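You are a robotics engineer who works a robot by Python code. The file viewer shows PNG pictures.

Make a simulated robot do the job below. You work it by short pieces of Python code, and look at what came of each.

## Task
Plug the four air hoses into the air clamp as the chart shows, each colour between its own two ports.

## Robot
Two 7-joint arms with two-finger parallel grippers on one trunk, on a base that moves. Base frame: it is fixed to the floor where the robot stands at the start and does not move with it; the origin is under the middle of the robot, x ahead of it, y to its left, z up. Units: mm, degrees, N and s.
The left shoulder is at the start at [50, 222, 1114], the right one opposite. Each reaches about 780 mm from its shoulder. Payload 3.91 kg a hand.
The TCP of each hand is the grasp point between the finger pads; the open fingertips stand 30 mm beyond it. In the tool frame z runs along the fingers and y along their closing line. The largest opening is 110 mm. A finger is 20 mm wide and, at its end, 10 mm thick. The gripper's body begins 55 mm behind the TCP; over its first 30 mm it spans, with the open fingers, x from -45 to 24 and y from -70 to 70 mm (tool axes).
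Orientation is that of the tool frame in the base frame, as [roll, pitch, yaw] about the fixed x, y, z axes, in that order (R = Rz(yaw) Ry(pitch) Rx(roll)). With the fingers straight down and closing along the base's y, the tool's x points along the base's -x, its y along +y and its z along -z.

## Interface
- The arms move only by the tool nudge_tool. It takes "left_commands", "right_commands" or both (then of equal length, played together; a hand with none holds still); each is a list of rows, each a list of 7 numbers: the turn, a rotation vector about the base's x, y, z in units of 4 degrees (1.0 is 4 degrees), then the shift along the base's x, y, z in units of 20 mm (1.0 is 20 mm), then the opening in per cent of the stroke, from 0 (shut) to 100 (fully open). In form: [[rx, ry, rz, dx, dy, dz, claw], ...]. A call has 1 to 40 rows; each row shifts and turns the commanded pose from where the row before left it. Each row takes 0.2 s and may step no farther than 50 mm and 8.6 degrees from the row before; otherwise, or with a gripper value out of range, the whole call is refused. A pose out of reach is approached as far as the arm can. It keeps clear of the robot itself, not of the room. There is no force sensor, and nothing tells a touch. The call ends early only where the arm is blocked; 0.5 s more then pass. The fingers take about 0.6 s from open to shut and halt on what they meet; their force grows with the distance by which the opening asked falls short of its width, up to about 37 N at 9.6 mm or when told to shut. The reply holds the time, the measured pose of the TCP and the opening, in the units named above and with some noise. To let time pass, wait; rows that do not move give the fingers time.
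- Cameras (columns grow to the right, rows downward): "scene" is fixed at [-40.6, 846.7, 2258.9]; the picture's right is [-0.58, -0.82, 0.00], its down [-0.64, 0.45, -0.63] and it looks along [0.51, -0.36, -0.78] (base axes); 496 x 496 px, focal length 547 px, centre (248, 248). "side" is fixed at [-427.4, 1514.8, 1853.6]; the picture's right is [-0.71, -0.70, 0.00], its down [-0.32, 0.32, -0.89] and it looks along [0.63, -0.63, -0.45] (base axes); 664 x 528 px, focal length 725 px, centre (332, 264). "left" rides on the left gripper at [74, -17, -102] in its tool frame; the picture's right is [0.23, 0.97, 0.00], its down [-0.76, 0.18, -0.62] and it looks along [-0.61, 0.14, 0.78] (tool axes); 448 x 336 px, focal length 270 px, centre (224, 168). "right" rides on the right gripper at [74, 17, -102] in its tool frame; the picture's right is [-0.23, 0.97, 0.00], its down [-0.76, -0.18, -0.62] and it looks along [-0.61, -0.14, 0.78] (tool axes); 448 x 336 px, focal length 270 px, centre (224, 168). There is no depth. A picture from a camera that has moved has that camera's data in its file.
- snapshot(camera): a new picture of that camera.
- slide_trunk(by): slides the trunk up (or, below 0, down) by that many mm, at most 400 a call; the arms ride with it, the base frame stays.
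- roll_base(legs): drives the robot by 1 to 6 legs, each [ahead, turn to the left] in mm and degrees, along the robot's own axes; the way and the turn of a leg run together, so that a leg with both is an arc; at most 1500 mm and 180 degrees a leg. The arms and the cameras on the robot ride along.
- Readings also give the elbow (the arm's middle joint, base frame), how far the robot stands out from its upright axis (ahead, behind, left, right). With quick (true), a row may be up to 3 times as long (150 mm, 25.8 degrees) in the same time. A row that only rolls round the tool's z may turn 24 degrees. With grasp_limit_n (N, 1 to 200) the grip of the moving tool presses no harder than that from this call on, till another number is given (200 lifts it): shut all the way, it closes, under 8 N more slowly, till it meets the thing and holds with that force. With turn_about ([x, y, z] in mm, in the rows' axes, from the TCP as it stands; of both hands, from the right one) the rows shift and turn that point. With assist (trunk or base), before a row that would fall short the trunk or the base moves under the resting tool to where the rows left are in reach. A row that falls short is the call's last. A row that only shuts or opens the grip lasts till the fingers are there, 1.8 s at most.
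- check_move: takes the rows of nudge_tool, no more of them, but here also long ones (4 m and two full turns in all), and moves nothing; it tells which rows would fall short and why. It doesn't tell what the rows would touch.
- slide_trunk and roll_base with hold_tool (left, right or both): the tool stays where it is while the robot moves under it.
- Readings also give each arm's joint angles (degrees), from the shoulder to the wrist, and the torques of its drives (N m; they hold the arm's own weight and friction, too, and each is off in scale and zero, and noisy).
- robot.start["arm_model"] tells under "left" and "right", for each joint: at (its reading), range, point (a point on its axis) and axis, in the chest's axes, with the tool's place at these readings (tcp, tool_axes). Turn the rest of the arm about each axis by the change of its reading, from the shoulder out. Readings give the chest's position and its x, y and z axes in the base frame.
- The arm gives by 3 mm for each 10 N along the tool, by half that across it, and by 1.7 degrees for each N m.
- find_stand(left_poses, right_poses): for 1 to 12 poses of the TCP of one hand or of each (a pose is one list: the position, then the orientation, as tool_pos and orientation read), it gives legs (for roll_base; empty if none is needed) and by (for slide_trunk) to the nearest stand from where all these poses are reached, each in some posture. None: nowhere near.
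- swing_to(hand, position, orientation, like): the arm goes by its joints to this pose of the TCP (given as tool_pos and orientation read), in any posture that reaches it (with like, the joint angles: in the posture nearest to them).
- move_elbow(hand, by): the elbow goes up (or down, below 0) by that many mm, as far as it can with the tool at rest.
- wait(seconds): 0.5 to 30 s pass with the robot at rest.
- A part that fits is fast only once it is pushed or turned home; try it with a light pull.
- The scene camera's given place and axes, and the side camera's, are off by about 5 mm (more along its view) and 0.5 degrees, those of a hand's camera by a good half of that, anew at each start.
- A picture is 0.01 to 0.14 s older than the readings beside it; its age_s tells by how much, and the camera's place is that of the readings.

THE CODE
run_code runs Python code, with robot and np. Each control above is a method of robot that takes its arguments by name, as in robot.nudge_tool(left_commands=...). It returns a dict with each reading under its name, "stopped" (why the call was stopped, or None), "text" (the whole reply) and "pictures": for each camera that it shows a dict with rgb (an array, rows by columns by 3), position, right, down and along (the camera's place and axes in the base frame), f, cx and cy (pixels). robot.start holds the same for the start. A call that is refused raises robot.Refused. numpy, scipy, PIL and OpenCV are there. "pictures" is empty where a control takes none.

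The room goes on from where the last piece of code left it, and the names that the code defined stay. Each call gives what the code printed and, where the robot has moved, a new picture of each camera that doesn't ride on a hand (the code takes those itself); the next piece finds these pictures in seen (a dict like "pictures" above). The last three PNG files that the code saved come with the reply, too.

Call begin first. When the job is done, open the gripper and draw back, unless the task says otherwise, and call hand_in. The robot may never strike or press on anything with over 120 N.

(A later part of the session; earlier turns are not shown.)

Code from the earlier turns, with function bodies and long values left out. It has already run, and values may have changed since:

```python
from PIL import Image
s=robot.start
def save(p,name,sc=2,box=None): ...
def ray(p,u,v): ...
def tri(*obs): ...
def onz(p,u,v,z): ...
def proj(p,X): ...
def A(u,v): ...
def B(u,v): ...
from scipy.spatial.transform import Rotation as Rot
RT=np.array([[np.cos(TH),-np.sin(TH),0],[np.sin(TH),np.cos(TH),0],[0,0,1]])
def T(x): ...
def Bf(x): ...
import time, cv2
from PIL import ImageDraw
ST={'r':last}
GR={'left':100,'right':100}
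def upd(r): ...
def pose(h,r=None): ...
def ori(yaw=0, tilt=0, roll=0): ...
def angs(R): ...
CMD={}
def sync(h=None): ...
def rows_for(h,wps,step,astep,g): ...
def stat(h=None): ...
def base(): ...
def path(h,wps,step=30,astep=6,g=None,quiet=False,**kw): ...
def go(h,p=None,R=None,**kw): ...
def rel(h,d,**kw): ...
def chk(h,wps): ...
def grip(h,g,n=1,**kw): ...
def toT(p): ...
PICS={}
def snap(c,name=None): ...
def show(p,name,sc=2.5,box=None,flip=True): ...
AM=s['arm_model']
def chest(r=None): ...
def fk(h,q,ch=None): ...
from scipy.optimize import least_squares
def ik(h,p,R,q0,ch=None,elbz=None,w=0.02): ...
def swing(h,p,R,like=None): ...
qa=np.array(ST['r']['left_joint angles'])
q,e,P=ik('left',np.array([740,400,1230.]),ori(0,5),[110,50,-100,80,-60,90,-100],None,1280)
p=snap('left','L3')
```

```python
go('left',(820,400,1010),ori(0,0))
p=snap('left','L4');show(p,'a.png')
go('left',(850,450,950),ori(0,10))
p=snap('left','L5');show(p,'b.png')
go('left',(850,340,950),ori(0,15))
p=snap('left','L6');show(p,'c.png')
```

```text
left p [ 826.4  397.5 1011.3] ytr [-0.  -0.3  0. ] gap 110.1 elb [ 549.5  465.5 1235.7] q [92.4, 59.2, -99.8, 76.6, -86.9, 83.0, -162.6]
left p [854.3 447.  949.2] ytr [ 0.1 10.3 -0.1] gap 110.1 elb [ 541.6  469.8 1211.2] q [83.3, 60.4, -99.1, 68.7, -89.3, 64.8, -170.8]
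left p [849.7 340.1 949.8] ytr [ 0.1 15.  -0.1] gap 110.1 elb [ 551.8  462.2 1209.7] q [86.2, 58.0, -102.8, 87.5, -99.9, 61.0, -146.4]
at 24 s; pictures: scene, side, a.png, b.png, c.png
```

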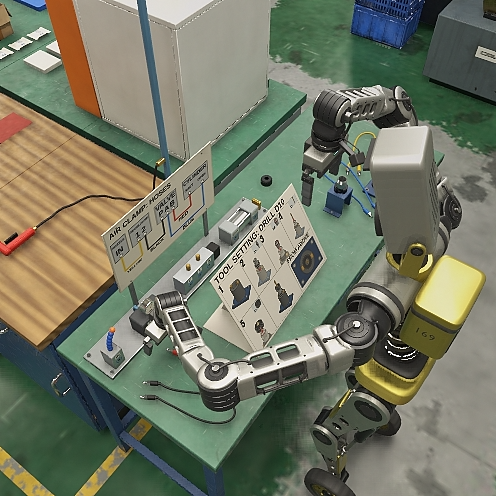

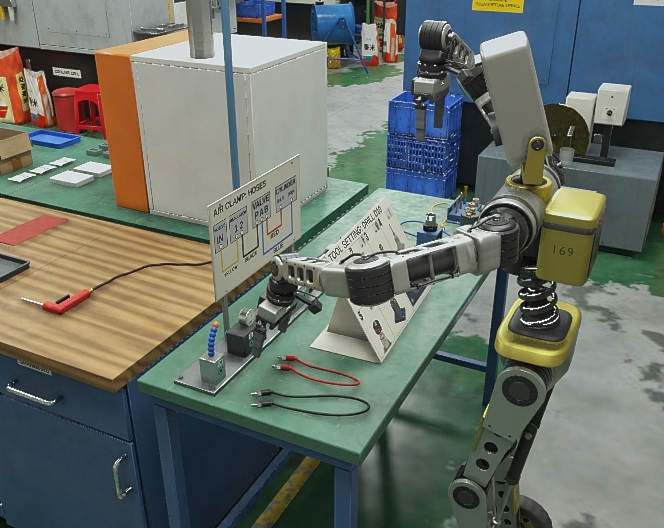

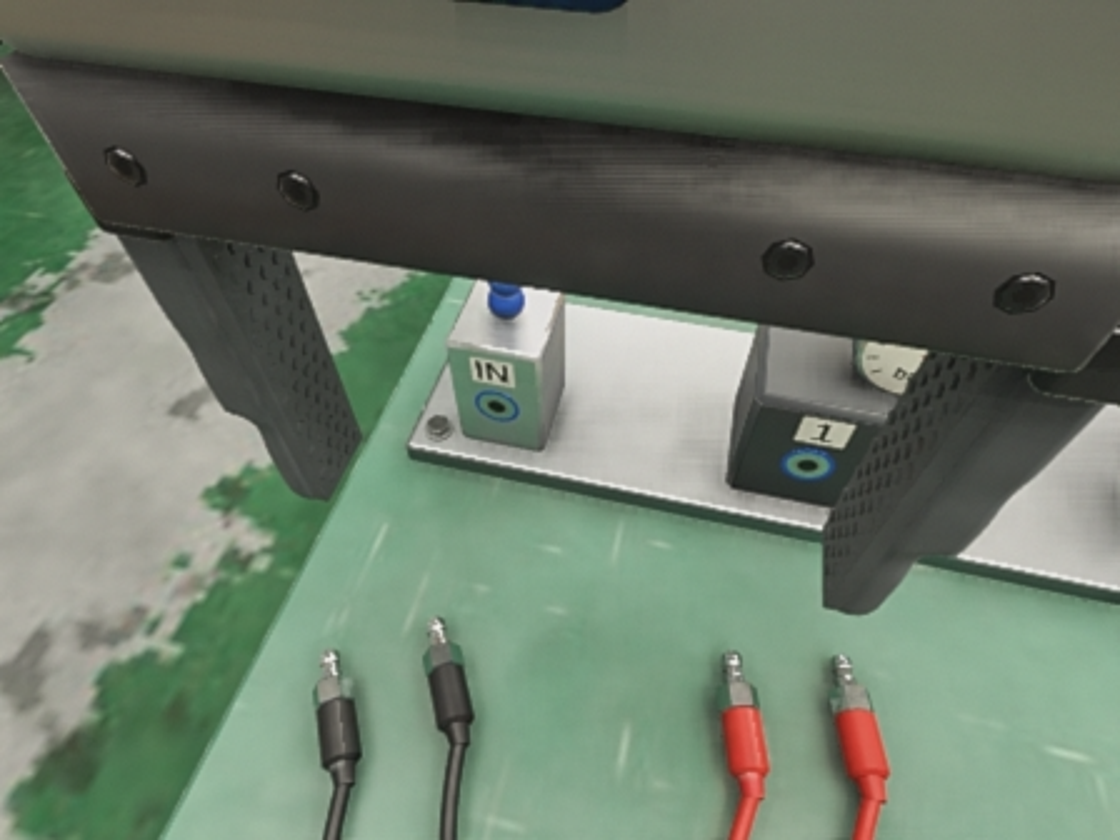

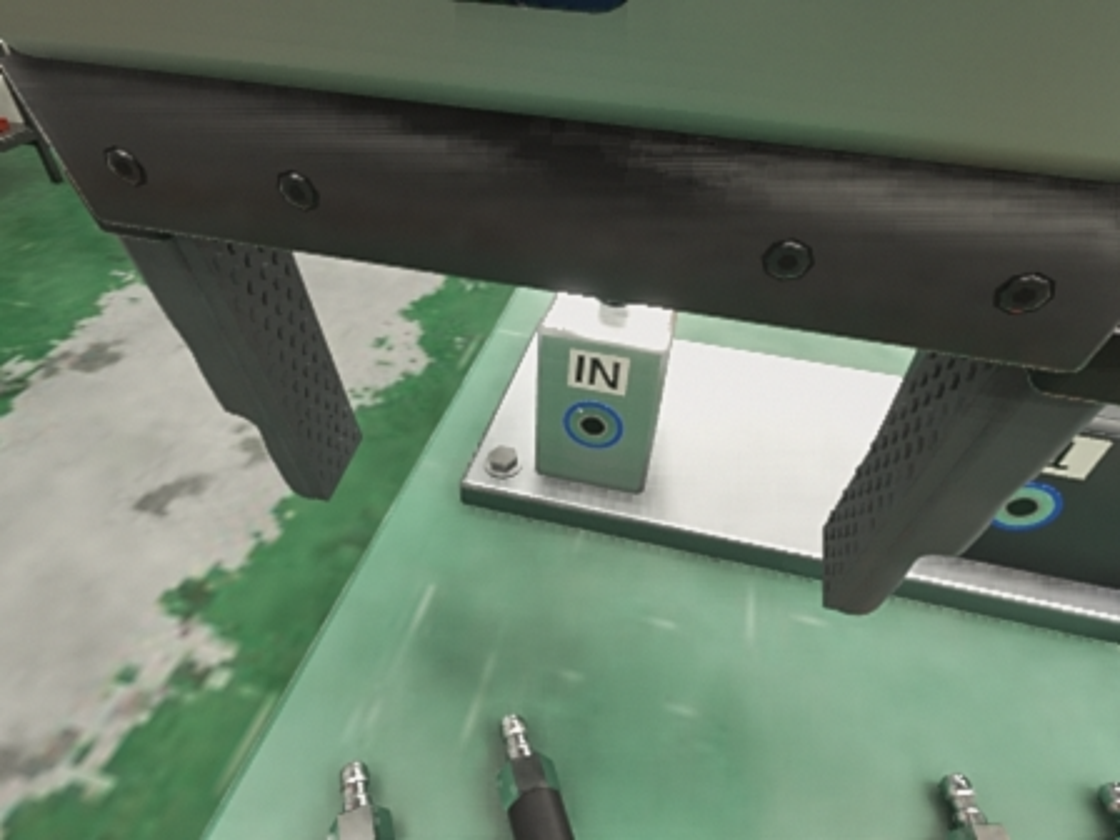

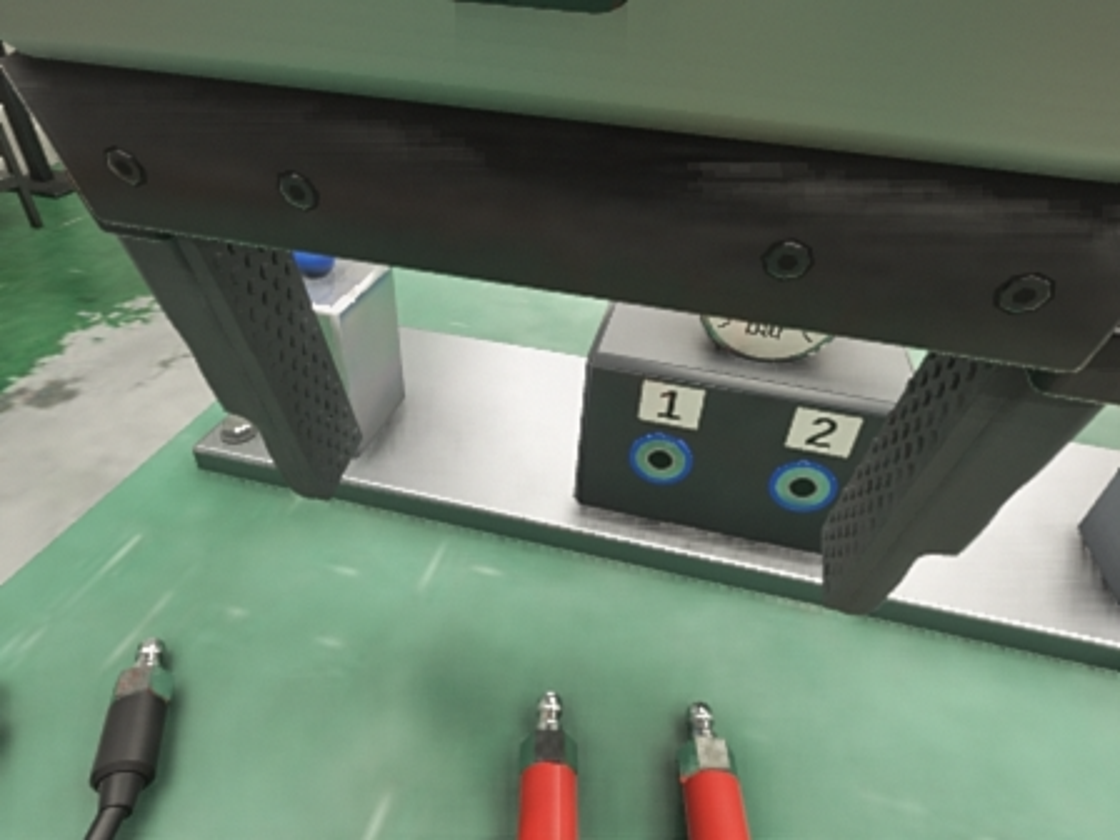

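```python
for k in ['L4','L5','L6']: print(k,PICS[k]['position'],PICS[k]['tool'][0],PICS[k]['tool'][1].T@(PICS[k]['position']-PICS[k]['tool'][0]))
for i in range(5):
    r=upd(robot.wait(seconds=0.5)); p=snap('left'); print(pose('left')[0],angs(pose('left')[1]),chest()[0],fk('left',r['left_joint angles'])[0],p['position'])
```

```text
L4 [ 754.   382.3 1113.8] [ 826.4  397.5 1011.3] [  73.   -15.3 -102.1]
L5 [ 763.   429.5 1037. ] [854.3 447.  949.2] [  74.2  -17.6 -102.7]
L6 [ 753.1  323.9 1030.2] [849.7 340.1 949.8] [  72.5  -16.2 -102.6]
[849.8 340.6 949.7] [ 0.  14.9 -0.2] [ 326.2   -0.2 1231. ] [849.9 341.5 950.3] [ 753.1  324.3 1030.2]
[850.4 340.6 950. ] [ 0.  14.9 -0.2] [ 326.1   -0.3 1231. ] [850.1 342.1 950.3] [ 753.1  324.4 1030.1]
[850.4 340.6 950.1] [ 0.  14.9 -0.2] [ 326.2   -0.3 1231. ] [850.2 342.  950.3] [ 753.2  324.4 1030.2]
[850.4 340.6 950.1] [ 0.  14.9 -0.2] [ 326.2   -0.3 1231. ] [850.2 342.  950.3] [ 753.2  324.4 1030.2]
[850.5 340.5 950.1] [ 0.  14.9 -0.2] [ 326.2   -0.3 1231. ] [850.2 342.  950.3] [ 753.1  324.3 1030.2]
at 26 s; pictures: scene, side
```

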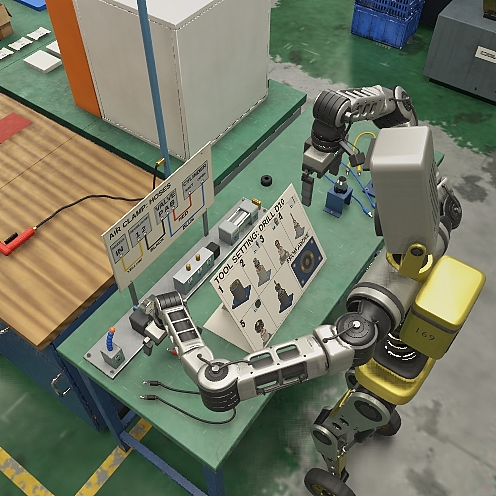

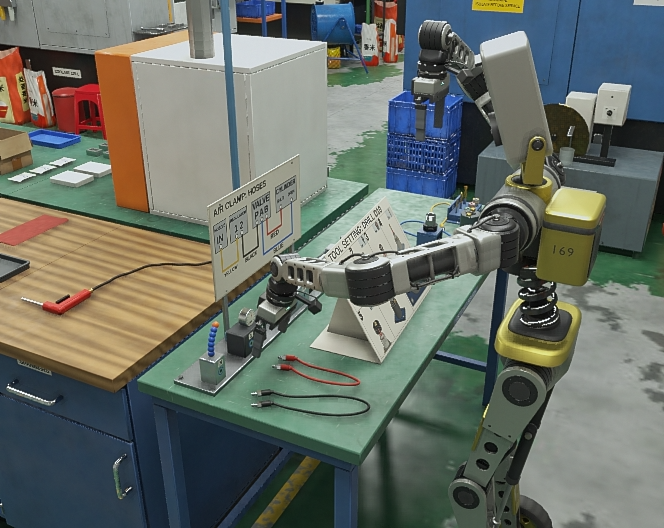

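```python
def settle(t=1.0): return upd(robot.wait(seconds=t))
def look(h,name=None,t=1.0):
    settle(t); return snap(h,name)
snap('left','L6')
views=[((850,380,960),(0,15,0)),((830,400,1010),(0,0,0)),((850,440,950),(-25,10,0)),((850,350,950),(-35,20,0)),((850,400,930),(0,35,0)),((860,330,960),(10,10,0))]
for i,(pp,o) in enumerate(views):
    go('left',pp,ori(*o),quiet=True); look('left','C%d'%i); stat('left')
def sheet(names,name,sc=1.3,cols=3):
    ims=[Image.fromarray((PICS[n] if isinstance(n,str) else n)['rgb']).rotate(180).resize((int(448*sc),int(336*sc)),Image.BICUBIC) for n in names]
    W,H=ims[0].size; o=Image.new('RGB',(W*cols,H*((len(ims)+cols-1)//cols)))
    for i,m in enumerate(ims): o.paste(m,(W*(i%cols),H*(i//cols)))
    o.save(name)
sheet(['C%d'%i for i in range(6)],'a.png',1.1)
```

```text
left p [850.9 379.1 959. ] ytr [ 0.  14.9 -0.2] gap 110.1 elb [ 539.7  470.9 1217. ] q [86.4, 61.4, -101.6, 84.2, -96.8, 61.5, -154.2]
left p [ 829.9  397.6 1008.9] ytr [0.1 0.1 0. ] gap 110.1 elb [ 551.3  463.1 1240.4] q [92.5, 58.4, -100.7, 75.5, -86.6, 82.1, -162.8]
left p [835.7 411.9 990.7] ytr [-7.1  3.  -0.3] gap 110.1 elb [ 545.2  465.4 1219.3] q [87.6, 60.0, -95.5, 74.6, -89.3, 79.3, -172.2]
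left p [835.4 321.6 991.1] ytr [-17.6  12.7  -3.5] gap 110.1 elb [ 545.5  468.2 1212.5] q [84.9, 60.6, -92.8, 90.0, -91.8, 69.6, -167.4]
left p [836.6 371.8 970.8] ytr [15.7 27.  -7.8] gap 110.1 elb [ 494.6  490.2 1202.5] q [78.7, 70.4, -92.9, 99.6, -113.5, 54.1, -124.8]
left p [ 845.5  302.6 1002.5] ytr [27.7  3.3 -0.4] gap 110.1 elb [ 580.7  435.5 1218.3] q [87.0, 50.6, -92.5, 82.8, -93.9, 83.0, -119.3]
at 39 s; pictures: scene, side, a.png
```

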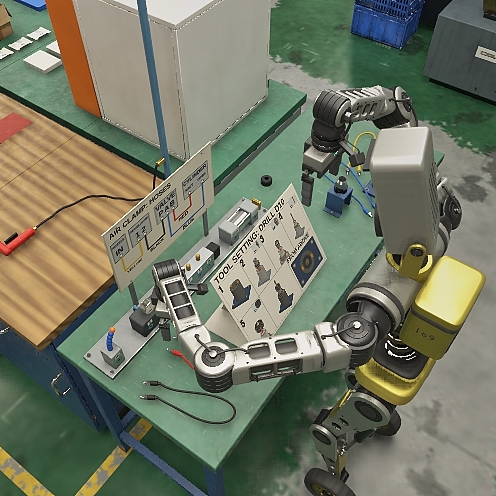

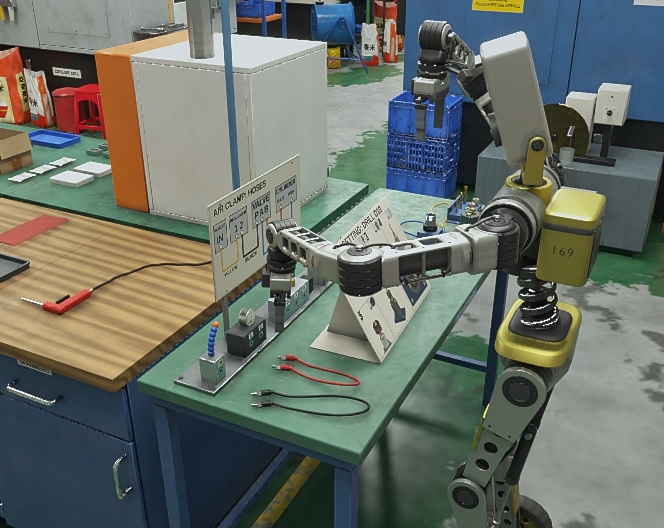

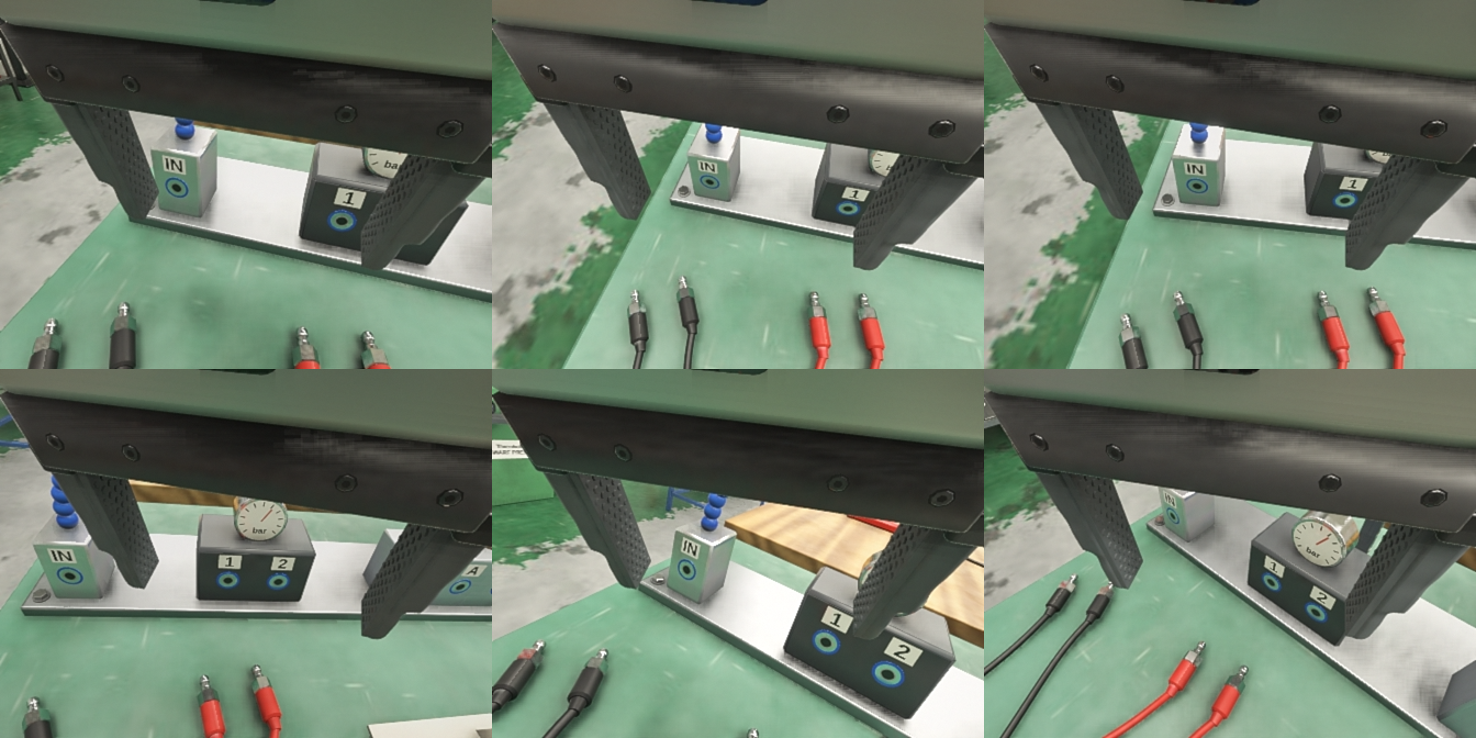

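```python
sync()
def path(h,wps,step=30,astep=6,g=None,quiet=False,check=True,**kw):
    if g is not None: GR[h]=g
    rows,end=rows_for(h,wps,step,astep,GR[h])
    if check:
        c=robot.check_move(**{h+'_commands':rows[:40]})
        if 'every row is in reach' not in c['text']: raise RuntimeError(c['text'])
    for i in range(0,len(rows),40):
        r=upd(robot.nudge_tool(**{h+'_commands':rows[i:i+40]},**kw))
        if r.get('stopped'):
            sync(h); stat(h); raise RuntimeError('stopped '+r['text'])
    CMD[h]=end
    p,R=pose(h); e=np.linalg.norm(p-end[0]); a=np.degrees(Rot.from_matrix(R@end[1].T).magnitude())
    if e>12 or a>3:
        sync(h); stat(h); raise RuntimeError('off by %.1f mm %.1f deg '%(e,a)+r['text'])
    if not quiet: stat(h)
    return True
def projN(p,X):
    d=np.asarray(X,float)-p['position'];z=d@p['along']
    return np.stack([p['cx']+p['f']*(d@p['right'])/z,p['cy']+p['f']*(d@p['down'])/z],-1)
def rect(p,c,e1,e2,half=20,res=0.2,half2=None):
    a=np.arange(-half,half+1e-6,res); b=a if half2 is None else np.arange(-half2,half2+1e-6,res)
    X=np.array(c,float)+a[None,:,None]*np.array(e1,float)+b[:,None,None]*np.array(e2,float)
    uv=projN(p,X).astype(np.float32)-0.5
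    return cv2.remap(p['rgb'],uv[...,0],uv[...,1],cv2.INTER_CUBIC)
def F(n,x,y,sc=2.5): # pixel in flipped, scaled picture
    return (PICS[n] if isinstance(n,str) else n,448-x/sc,336-y/sc)
PORT={}
PORT['IN']=tri(F('L4',497,406),F('L5',592,425),F('L3',545,553))[0]
PORT['1']=tri(F('L4',808,465),F('L6',660,459),F('L3',720,592),F('L5',1022,507))[0]
PORT['2']=tri(F('L6',803,486),F('L3',784,606),F('L2',381,710))[0]
print(PORT)
names=['L6']+['C%d'%i for i in range(6)]
o=np.vstack([np.hstack([rect(PICS[n],PORT[k],(0,-1,0),(0,0,-1)) for n in names]) for k in PORT]);Image.fromarray(o).save('a.png')
```

```text
{'IN': array([925.8, 449.1, 891.3]), '1': array([923.8, 320. , 892.3]), '2': array([924.4, 274.6, 891.6])}
at 39 s; pictures: a.png
```

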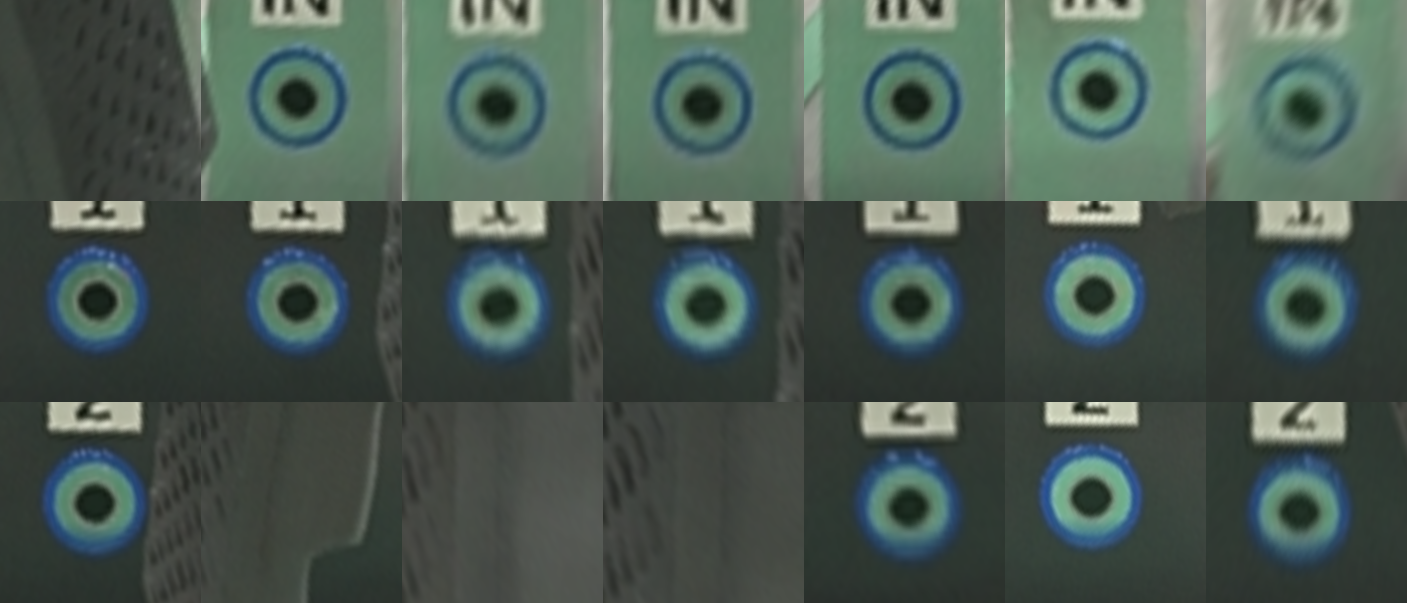

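```python
def findport(p,c,search=6,res=0.2):
    im=rect(p,c,(0,-1,0),(0,0,-1),half=8+search,res=res).astype(np.float32)
    g=im[...,1]
    a=np.arange(-7,7+1e-6,res); rr=np.hypot(*np.meshgrid(a,a))
    t=np.clip((rr-3.8)/1.2+0.5,0,1).astype(np.float32); m=(rr<6.3).astype(np.float32)
    sc=cv2.matchTemplate(g,t,cv2.TM_CCOEFF_NORMED,mask=m); sc[~np.isfinite(sc)]=0
    j,i=np.unravel_index(np.argmax(sc),sc.shape)
    def sub(a,b,c_): 
        d=a-2*b+c_; return 0 if d==0 else 0.5*(a-c_)/d
    di=sub(*sc[j,i-1:i+2]) if 0<i<sc.shape[1]-1 else 0; dj=sub(*sc[j-1:j+2,i]) if 0<j<sc.shape[0]-1 else 0
    n=(sc.shape[0]-1)/2
    X=np.array(c)+np.array([0,-(i+di-n)*res,-(j+dj-n)*res])
    return X,float(sc[j,i]),projN(p,X)
OBS=[]
for n in names:
    for k in PORT:
        X,sc,uv=findport(PICS[n],PORT[k])
        if sc>0.85: OBS.append((n,k,uv)); print(n,k,X,round(sc,2))
def corr(p,x):
    q=dict(p); M=np.stack([p['right'],p['down'],p['along']],1)
    q['position']=p['position']+M@x[:3]; M2=M@Rot.from_rotvec(np.radians(x[3:6])).as_matrix()
    q['right'],q['down'],q['along']=M2.T
    return q
def ba(obs,P0,prior=(3,0.3),sig=0.3):
    ks=sorted(set(o[1] for o in obs))
    def f(x):
        e=list(x[:3]/prior[0])+list(x[3:6]/prior[1])
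        for n,k,uv in obs:
            i=ks.index(k); e+=list((projN(corr(PICS[n],x),x[6+3*i:9+3*i])-uv)/sig)
        return np.array(e)
    o=least_squares(f,np.r_[np.zeros(6),np.concatenate([P0[k] for k in ks])],loss='soft_l1')
    C=np.linalg.inv(o.jac.T@o.jac)
    print('cam',np.round(o.x[:6],2).tolist(),'sd',np.round(np.sqrt(np.diag(C))[:6],2).tolist(),'rms px',np.sqrt(np.mean(o.fun[6:]**2))*sig)
    out={k:o.x[6+3*i:9+3*i] for i,k in enumerate(ks)}
    for i,k in enumerate(ks): print(k,out[k],np.sqrt(np.diag(C))[6+3*i:9+3*i])
    return o.x[:6],out
xL,PP=ba(OBS,PORT)
```

```text
L6 1 [923.8 320.6 892.4] 0.99
L6 2 [924.4 275.7 891.4] 0.99
C0 IN [925.8 449.9 891.7] 0.98
C0 1 [923.8 320.7 892. ] 0.99
C1 IN [925.8 450.2 890.2] 0.97
C1 1 [923.8 320.7 891.3] 0.97
C2 IN [925.8 449.3 890.4] 0.98
C2 1 [923.8 319.6 891.4] 0.97
C3 IN [925.8 447.7 891.1] 0.98
C3 1 [923.8 318.7 891.8] 0.98
C3 2 [924.4 273.7 890.6] 0.97
C4 IN [925.8 450.5 893.2] 0.98
C4 1 [923.8 322.2 893.4] 0.99
C4 2 [924.4 277.4 892.6] 0.98
C5 IN [925.8 449.5 889.4] 0.94
C5 1 [923.8 320.2 891.2] 0.97
C5 2 [924.4 276.  889.7] 0.96
cam [0.04, -1.29, -6.38, -0.24, 0.43, 0.02] sd [1.05, 1.56, 0.77, 0.24, 0.2, 0.13] rms px 0.4337099940682447
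1 [921.9 321.  892.6] [0.8 0.7 1.2]
2 [922.3 275.7 891.8] [0.6 0.8 1.3]
IN [923.1 452.1 892.7] [0.8 0.9 1.3]
at 39 s; pictures: none, as the robot has not moved
```

```python
path('left',[((850,330,1120),ori(0,0)),((880,130,1120),ori(0,0))])
show(look('left','V1'),'a.png')
path('left',[((860,0,1130),ori(0,0))])
show(look('left','V2'),'b.png')
```

```text
left p [ 880.9  129.3 1121. ] ytr [-0.  -0.2  0. ] gap 110.1 elb [ 658.1  310.7 1268.2] q [97.4, 21.3, -87.2, 63.4, -86.2, 98.2, -137.0]
left p [ 861.     0.4 1131.3] ytr [-0.  -0.2  0. ] gap 110.1 elb [ 670.6  213.  1275.9] q [98.7, 2.7, -86.3, 54.0, -85.3, 98.7, -127.7]
at 45 s; pictures: scene, side, a.png, b.png
```

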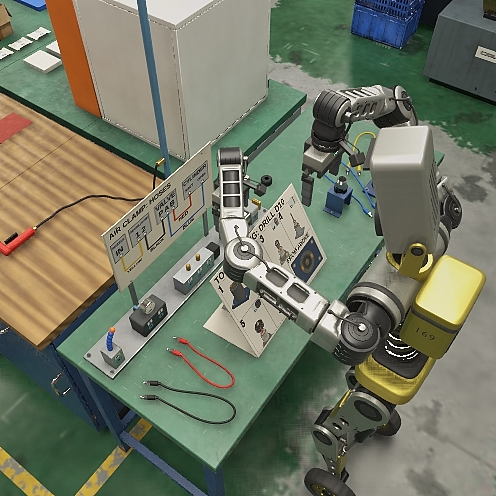

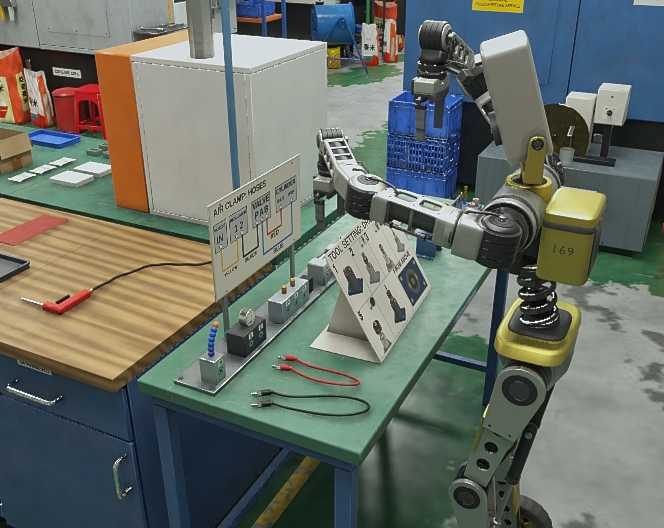

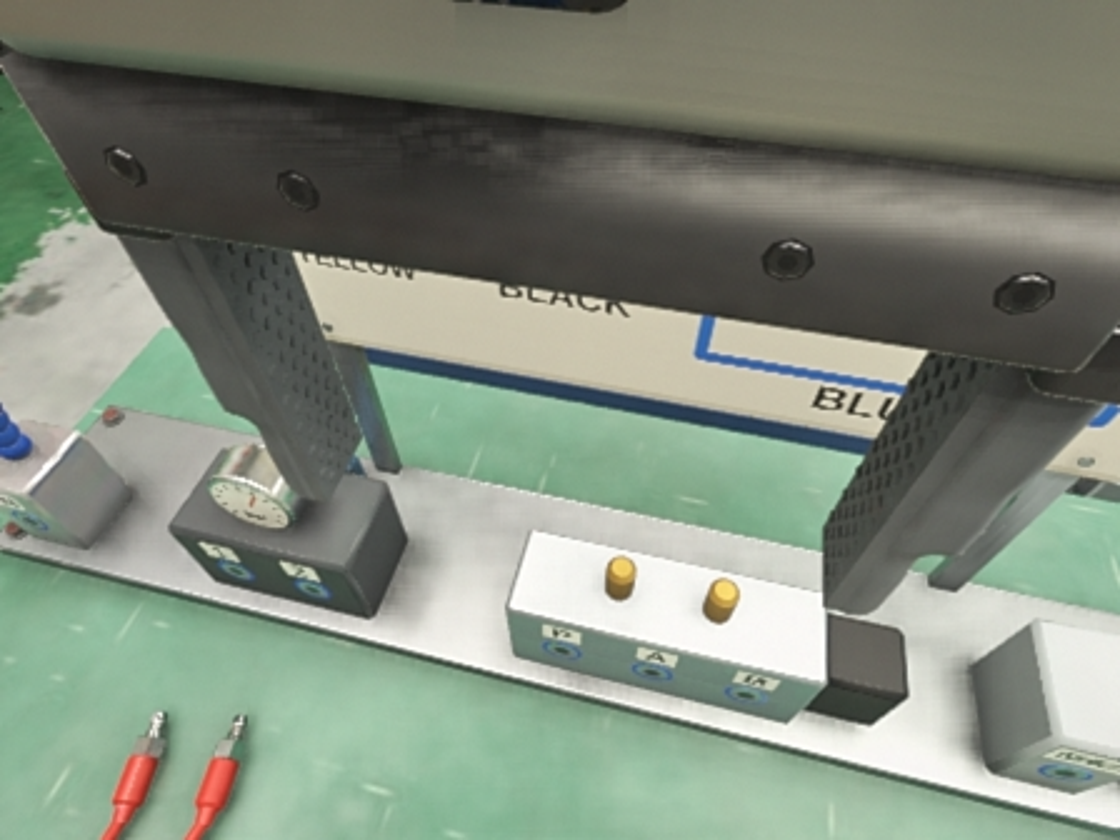

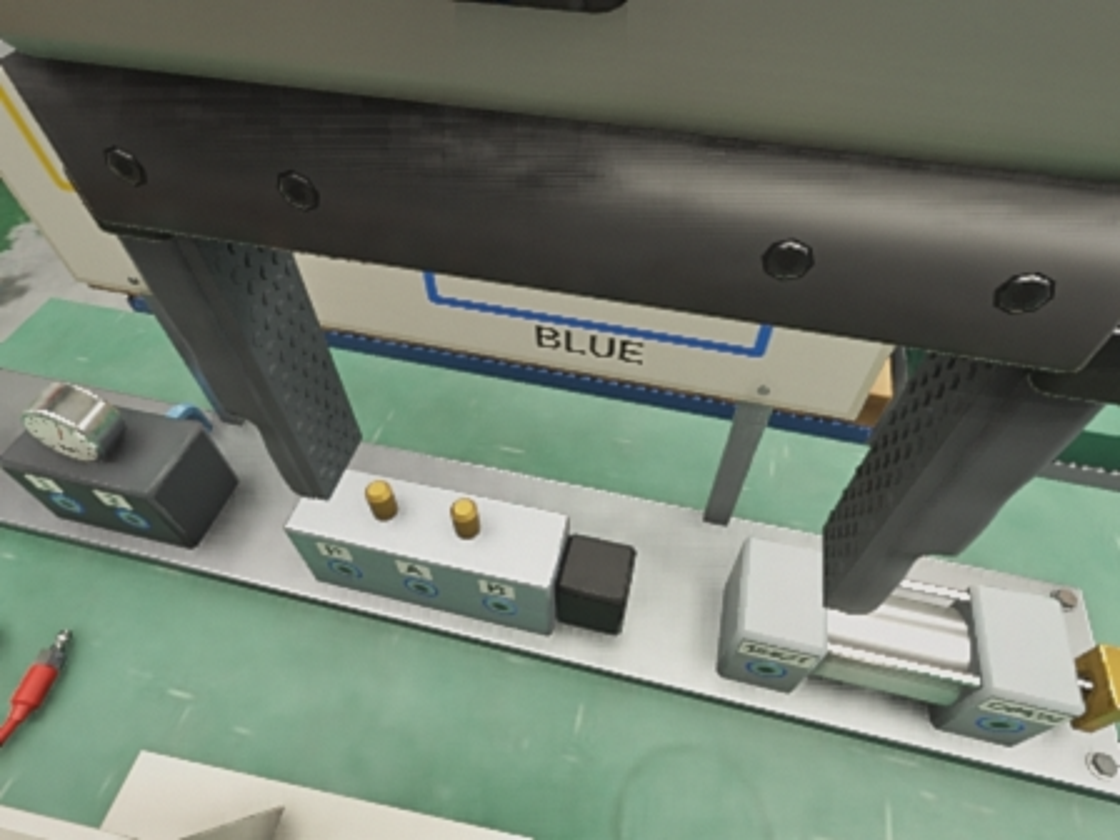

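```python
def onu(p,u,v,U):
    o,d=ray(p,u,v);return o+d*(U-o[0])/d[0]
PORT['P']=tri(F('V1',562,651),F('V2',345,570),F('L2',603,770))[0]
PORT['A']=tri(F('V1',652,672),F('V2',420,587),F('L2',681,790))[0]
PORT['B']=tri(F('V1',746,694),F('V2',499,606),F('L2',763,812))[0]
PORT['SHUT']=onu(*F('V2',767,669),922)
PORT['OPEN']=onu(*F('V2',999,724),922)
print(PORT)
path('left',[((850,-60,1170),ori(0,-15))])
show(look('left','V3'),'a.png')
path('left',[((850,130,1170),ori(0,-20))])
show(look('left','V4'),'b.png')
```

```text
{'IN': array([925.8, 449.1, 891.3]), '1': array([923.8, 320. , 892.3]), '2': array([924.4, 274.6, 891.6]), 'P': array([923.2, 139.9, 891.2]), 'A': array([922.7,  95.6, 892.5]), 'B': array([922.2,  50.9, 892.9]), 'SHUT': array([922. , -89.4, 890.1]), 'OPEN': array([ 922. , -200.3,  887.4])}
Traceback (most recent call last):
  File "code16", line 10, in <module>
    path('left',[((850,-60,1170),ori(0,-15))])
    ~~~~^^^^^^^^^^^^^^^^^^^^^^^^^^^^^^^^^^^^^^
  File "code13", line 8, in path
    if 'every row is in reach' not in c['text']: raise RuntimeError(c['text'])
                                                 ^^^^^^^^^^^^^^^^^^^^^^^^^^^^^
RuntimeError: left hand would fall short: row 3 (row 3: the arm is stretched; short by 22.0 mm and 4.0 degrees; no clear posture reaches the last pose from here; it does with the base 100.0 mm ahead and 0.0 to the left; it does with the tool turned by [10.0, -28.0, 0.0] degrees about the base axes; with assist the robot looks for a place from which the rows are in reach)
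at 45 s; pictures: scene, side
```

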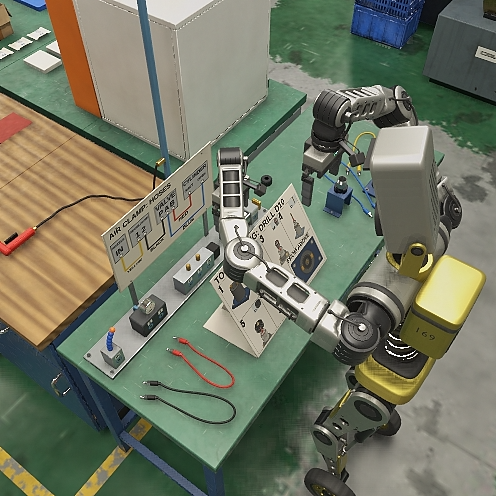

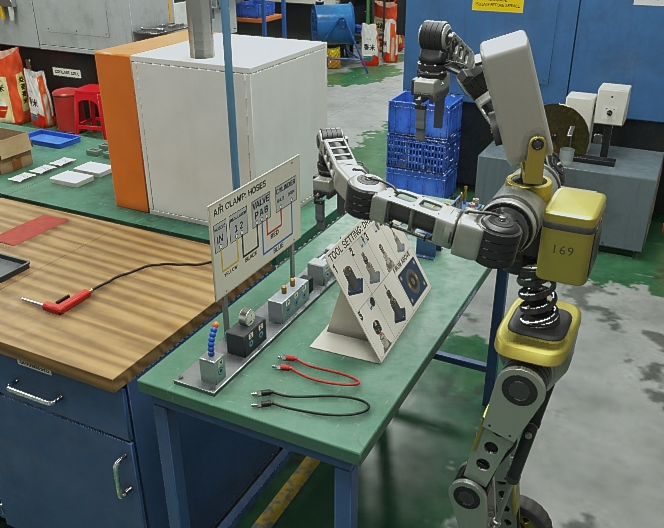

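```python
path('left',[((880,250,1170),ori(0,0)),((880,250,1170),ori(90,0))])
path('left',[((880,250,1170),ori(180,0))])
show(look('left','K1'),'a.png')
path('left',[((880,20,1170),ori(180,0))])
show(look('left','K2'),'b.png')
```

```text
left p [ 880.5  249.6 1170.1] ytr [90.  -0.3  0.2] gap 110.1 elb [ 628.6  373.2 1289.3] q [103.4, 34.4, -88.3, 63.0, -83.9, 103.3, -60.2]
left p [ 879.8  248.1 1168.8] ytr [180.   -0.1   0.3] gap 110.1 elb [ 621.2  372.3 1292.7] q [103.9, 34.8, -89.3, 63.7, -83.4, 102.4, 30.1]
left p [ 880.9   17.5 1167.2] ytr [-179.9   -0.3    0.2] gap 110.1 elb [ 668.2  206.  1300.4] q [103.2, 1.1, -88.0, 45.1, -82.1, 100.6, 45.3]
at 58 s; pictures: scene, side, a.png, b.png
```

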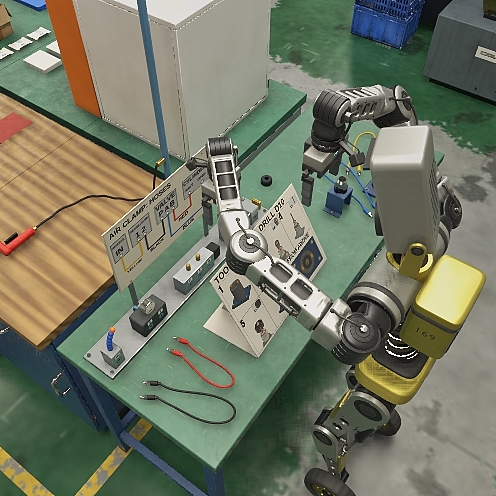

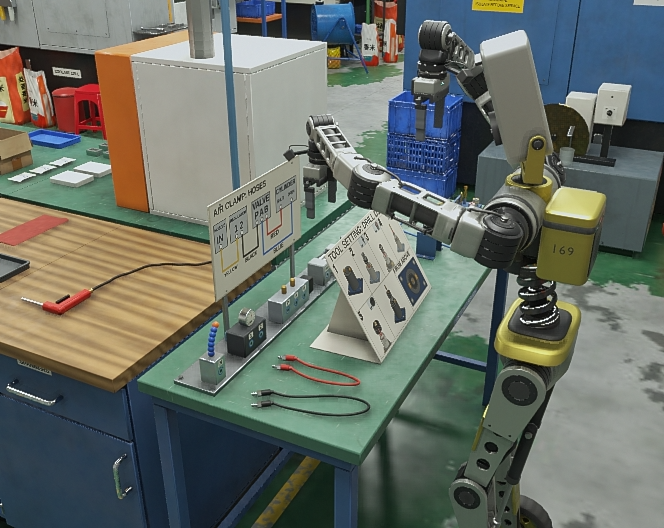

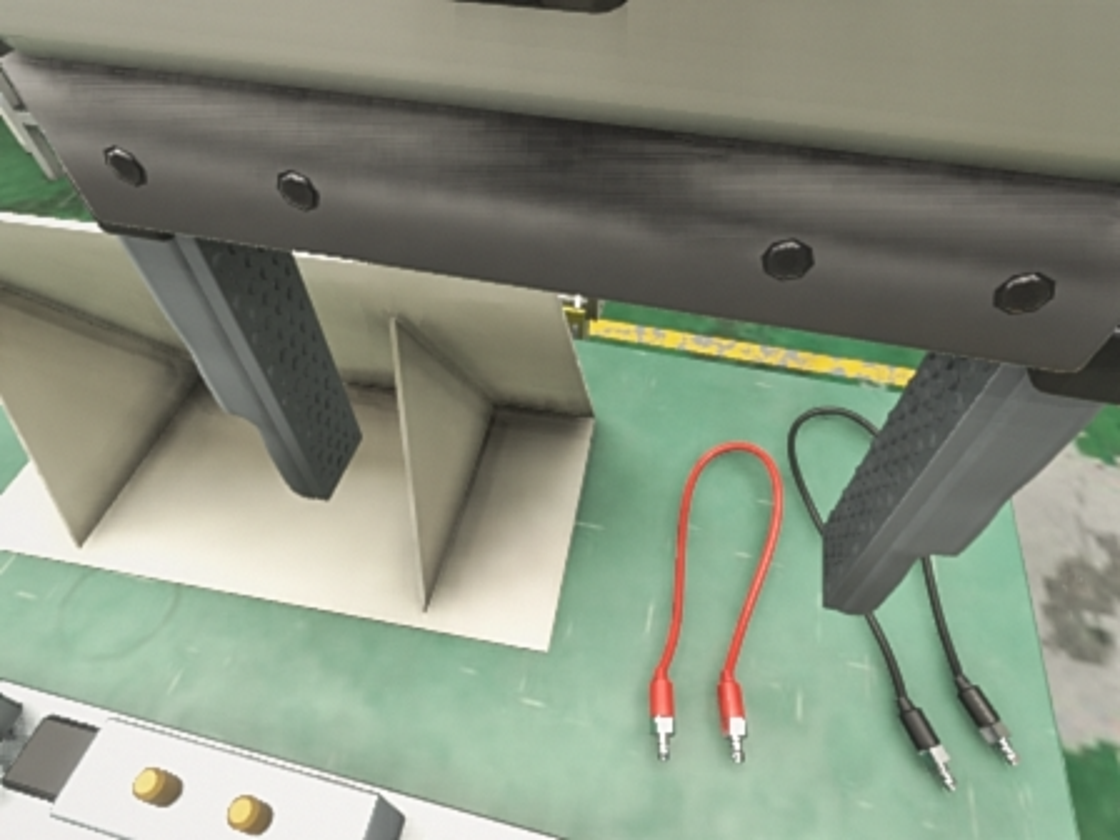

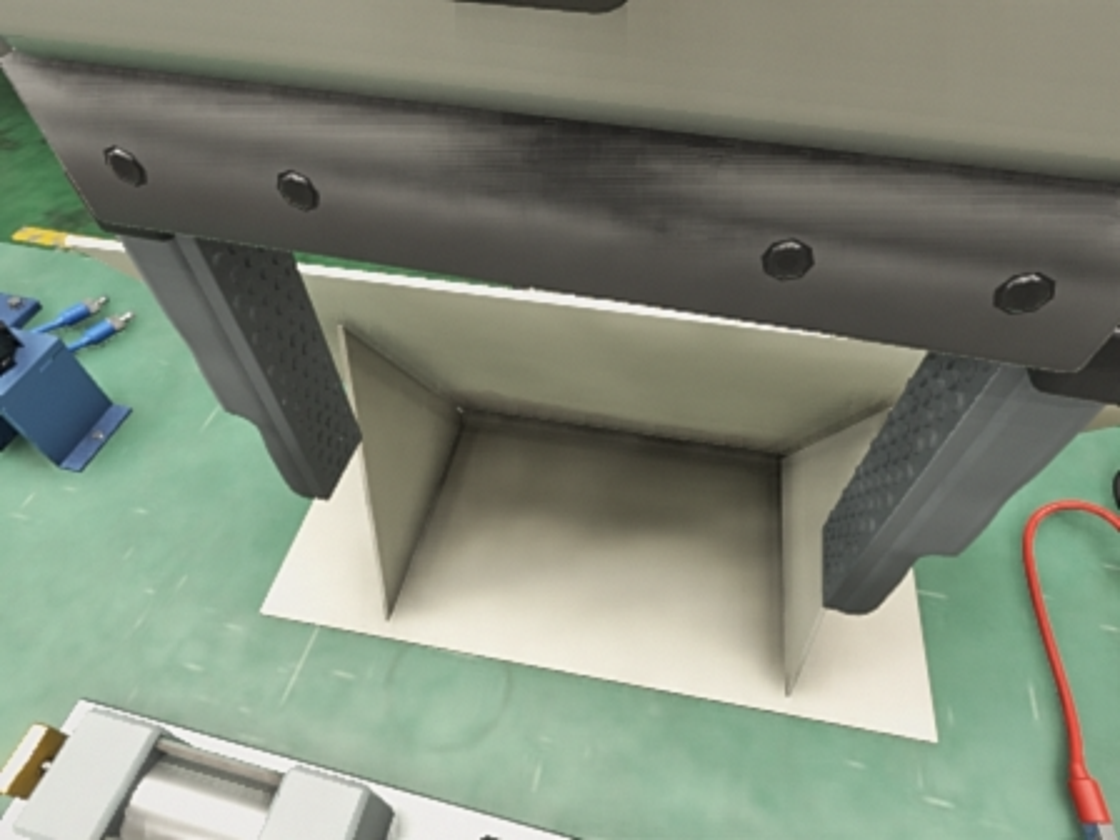

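```python
for k in ['P','A','B','SHUT','OPEN']: PP[k]=PORT[k].copy()
for n in ['V1','V2']:
    for k in PORT:
        uv=projN(PICS[n],PORT[k])
        if not(15<uv[0]<433 and 12<uv[1]<320): continue
        X,sc,uv=findport(PICS[n],PORT[k])
        print(n,k,X,round(sc,2))
        if sc>0.8 and k not in('SHUT','OPEN'): OBS.append((n,k,uv))
xL,PP2=ba(OBS,PP)
CAL={'left':xL,'right':np.zeros(6)}
def C(n):
    p=PICS[n] if isinstance(n,str) else n
    return corr(p,CAL[p['cam']]) if p['cam'] in CAL else p
def G(n,x,y,sc=2.5): return (C(n),448-x/sc,336-y/sc)
print('gusL foot',tri(G('K1',426,610),G('K2',789,696)),'gusR foot',tri(G('K1',81,546),G('K2',388,619)))
print('sheet corner',tri(G('K1',548,651),G('K2',937,742)),onz(*G('K2',260,612),852))
def onv(p,u,v,V):
    o,d=ray(p,u,v);return o+d*(V-o[1])/d[1]
a=tri(G('K1',426,610),G('K2',789,696))[0];b=tri(G('K1',81,546),G('K2',388,619))[0]
print(onv(*G('K1',395,317),a[1]-3),onv(*G('K2',342,326),b[1]-3))
for x,y in [(300,266),(530,292),(900,346)]: print(onz(*G('K2',x,y),1112))
print('plug tips')
for a,b in [(('K1',663,760),('C1',None,None))]: pass
print(tri(G('K1',663,760),G('L6',699,702),G('V1',241,714)),tri(G('K1',737,763),G('L6',551,692),G('V1',161,712)),tri(G('K1',951,790),G('L6',154,639)))
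```

```text
V1 1 [923.8 316.9 895.4] 0.88
V1 2 [924.4 274.5 891.9] 0.83
V1 P [923.2 140.4 891.6] 0.92
V1 A [922.7  95.8 891.6] 0.87
V1 B [922.2  51.1 891.9] 0.91
V1 SHUT [922.  -90.9 888.4] 0.9
V2 1 [923.8 314.8 893.8] 0.82
V2 2 [924.4 273.2 890.8] 0.77
V2 P [923.2 139.7 890.7] 0.9
V2 A [922.7  95.2 890.7] 0.84
V2 B [922.2  50.5 891.5] 0.93
V2 SHUT [922.  -89.2 888.4] 0.93
V2 OPEN [ 922.  -201.4  885.9] 0.92
cam [1.25, -0.33, -5.94, -0.07, 0.08, -0.08] sd [0.95, 1.51, 0.76, 0.19, 0.13, 0.09] rms px 0.41792106461655376
1 [921.6 320.9 893.4] [0.8 0.7 1.2]
2 [921.5 275.8 893.1] [1.  0.8 1.4]
A [919.5  96.4 894.1] [1.  0.8 1.9]
B [919.   51.5 894.7] [0.9 0.8 1.8]
IN [923.4 451.5 892.6] [1.  0.9 1.6]
P [920.2 141.4 893.5] [1.  0.9 2. ]
gusL foot (array([808.6, 139. , 857.1]), [0.7, 0.7]) gusR foot (array([ 818.6, -111.6,  857. ]), [0.6, 0.6])
sheet corner (array([815.2, 222.5, 855.2]), [0.0, 0.0]) [ 832.3 -196.6  852. ]
[ 747.6  136.  1059.1] [ 760.3 -114.6 1057.9]
[ 783.5 -105.9 1112. ]
[ 778.3  -18.1 1112. ]
[ 776.8  109.4 1112. ]
plug tips
(array([861.8, 299.9, 857.7]), [1.2, 0.8, 0.6]) (array([853.7, 341. , 857.6]), [0.9, 0.6, 0.3]) (array([840.5, 457.5, 856.7]), [0.4, 0.4])
at 58 s; pictures: none, as the robot has not moved
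```

```python
path('left',[((850,300,1180),ori(90,0))],quiet=True)
path('left',[((780,330,1180),ori(0,0))])
r=upd(robot.roll_base(legs=[[55,0]]));settle(1.5);base();sync()
path('left',[((835,340,1180),ori(0,0)),((835,340,1000),ori(0,0)),((800,330,950),ori(0,0))])
show(look('left','R1'),'a.png')
```

```text
left p [ 780.2  327.3 1178.8] ytr [-0.1 -0.   0.2] gap 110.1 elb [ 543.5  463.1 1270.1] q [103.0, 58.9, -81.8, 91.2, -82.6, 109.1, -145.7]
base [377.2   1.6] -0.4 chest [ 378.7   -2.4 1231.6] [-473.0, 9.0] [500.0, 293.0, 530.0, 311.0] t 67.7
left p [798.3 329.5 951.2] ytr [-0.2 -0.2  0.2] gap 110.1 elb [ 563.2  484.3 1202.4] q [79.3, 67.1, -93.4, 103.6, -97.3, 78.4, -142.4]
at 71 s; pictures: scene, side, a.png
```

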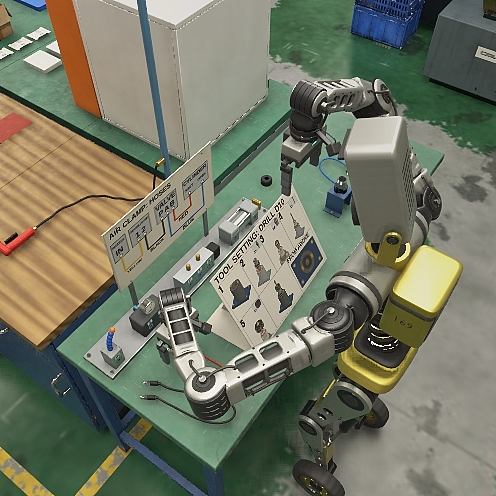

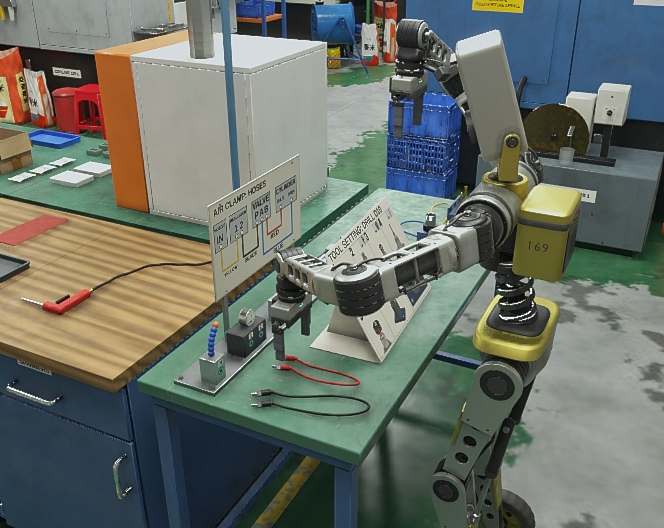

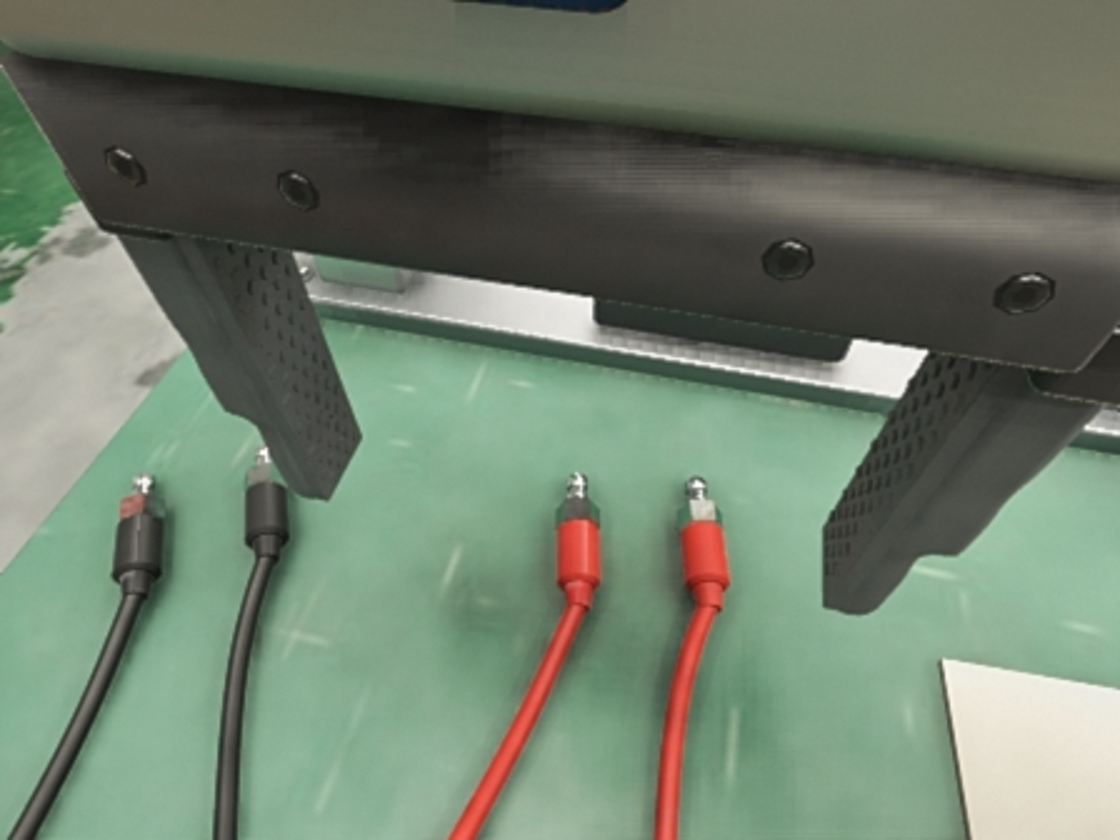

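```python
def top(n,c,half=50,res=0.2,grid=10,z=None,marks=()):
    p=C(n); c=np.array(c,float)
    im=Image.fromarray(rect(p,c,(0,-1,0),(-1,0,0),half,res)); d=ImageDraw.Draw(im,'RGBA')
    W=im.width
    for v in range(int(np.ceil((c[1]-half)/grid))*grid,int(c[1]+half)+1,grid):
        x=(c[1]+half-v)/res; d.line([x,0,x,W],fill=(255,255,0,70)); d.text((x+2,2),str(v),fill=(255,255,255,255))
    for u in range(int(np.ceil((c[0]-half)/grid))*grid,int(c[0]+half)+1,grid):
        y=(c[0]+half-u)/res; d.line([0,y,W,y],fill=(255,255,0,70)); d.text((2,y+1),str(u),fill=(255,255,255,255))
    for m in marks:
        x=(c[1]+half-m[1])/res;y=(c[0]+half-m[0])/res; d.line([x-5,y,x+5,y],fill=(0,255,255,255));d.line([x,y-5,x,y+5],fill=(0,255,255,255))
    return im
def hcat(ims,name):
    o=Image.new('RGB',(sum(i.width for i in ims),max(i.height for i in ims)));x=0
    for i in ims:o.paste(i,(x,0));x+=i.width
    o.save(name)
hcat([top(n,(828,320,857.5),45,0.18) for n in ['R1','C1','K1']],'a.png')
```

```text
at 71 s; pictures: a.png
```

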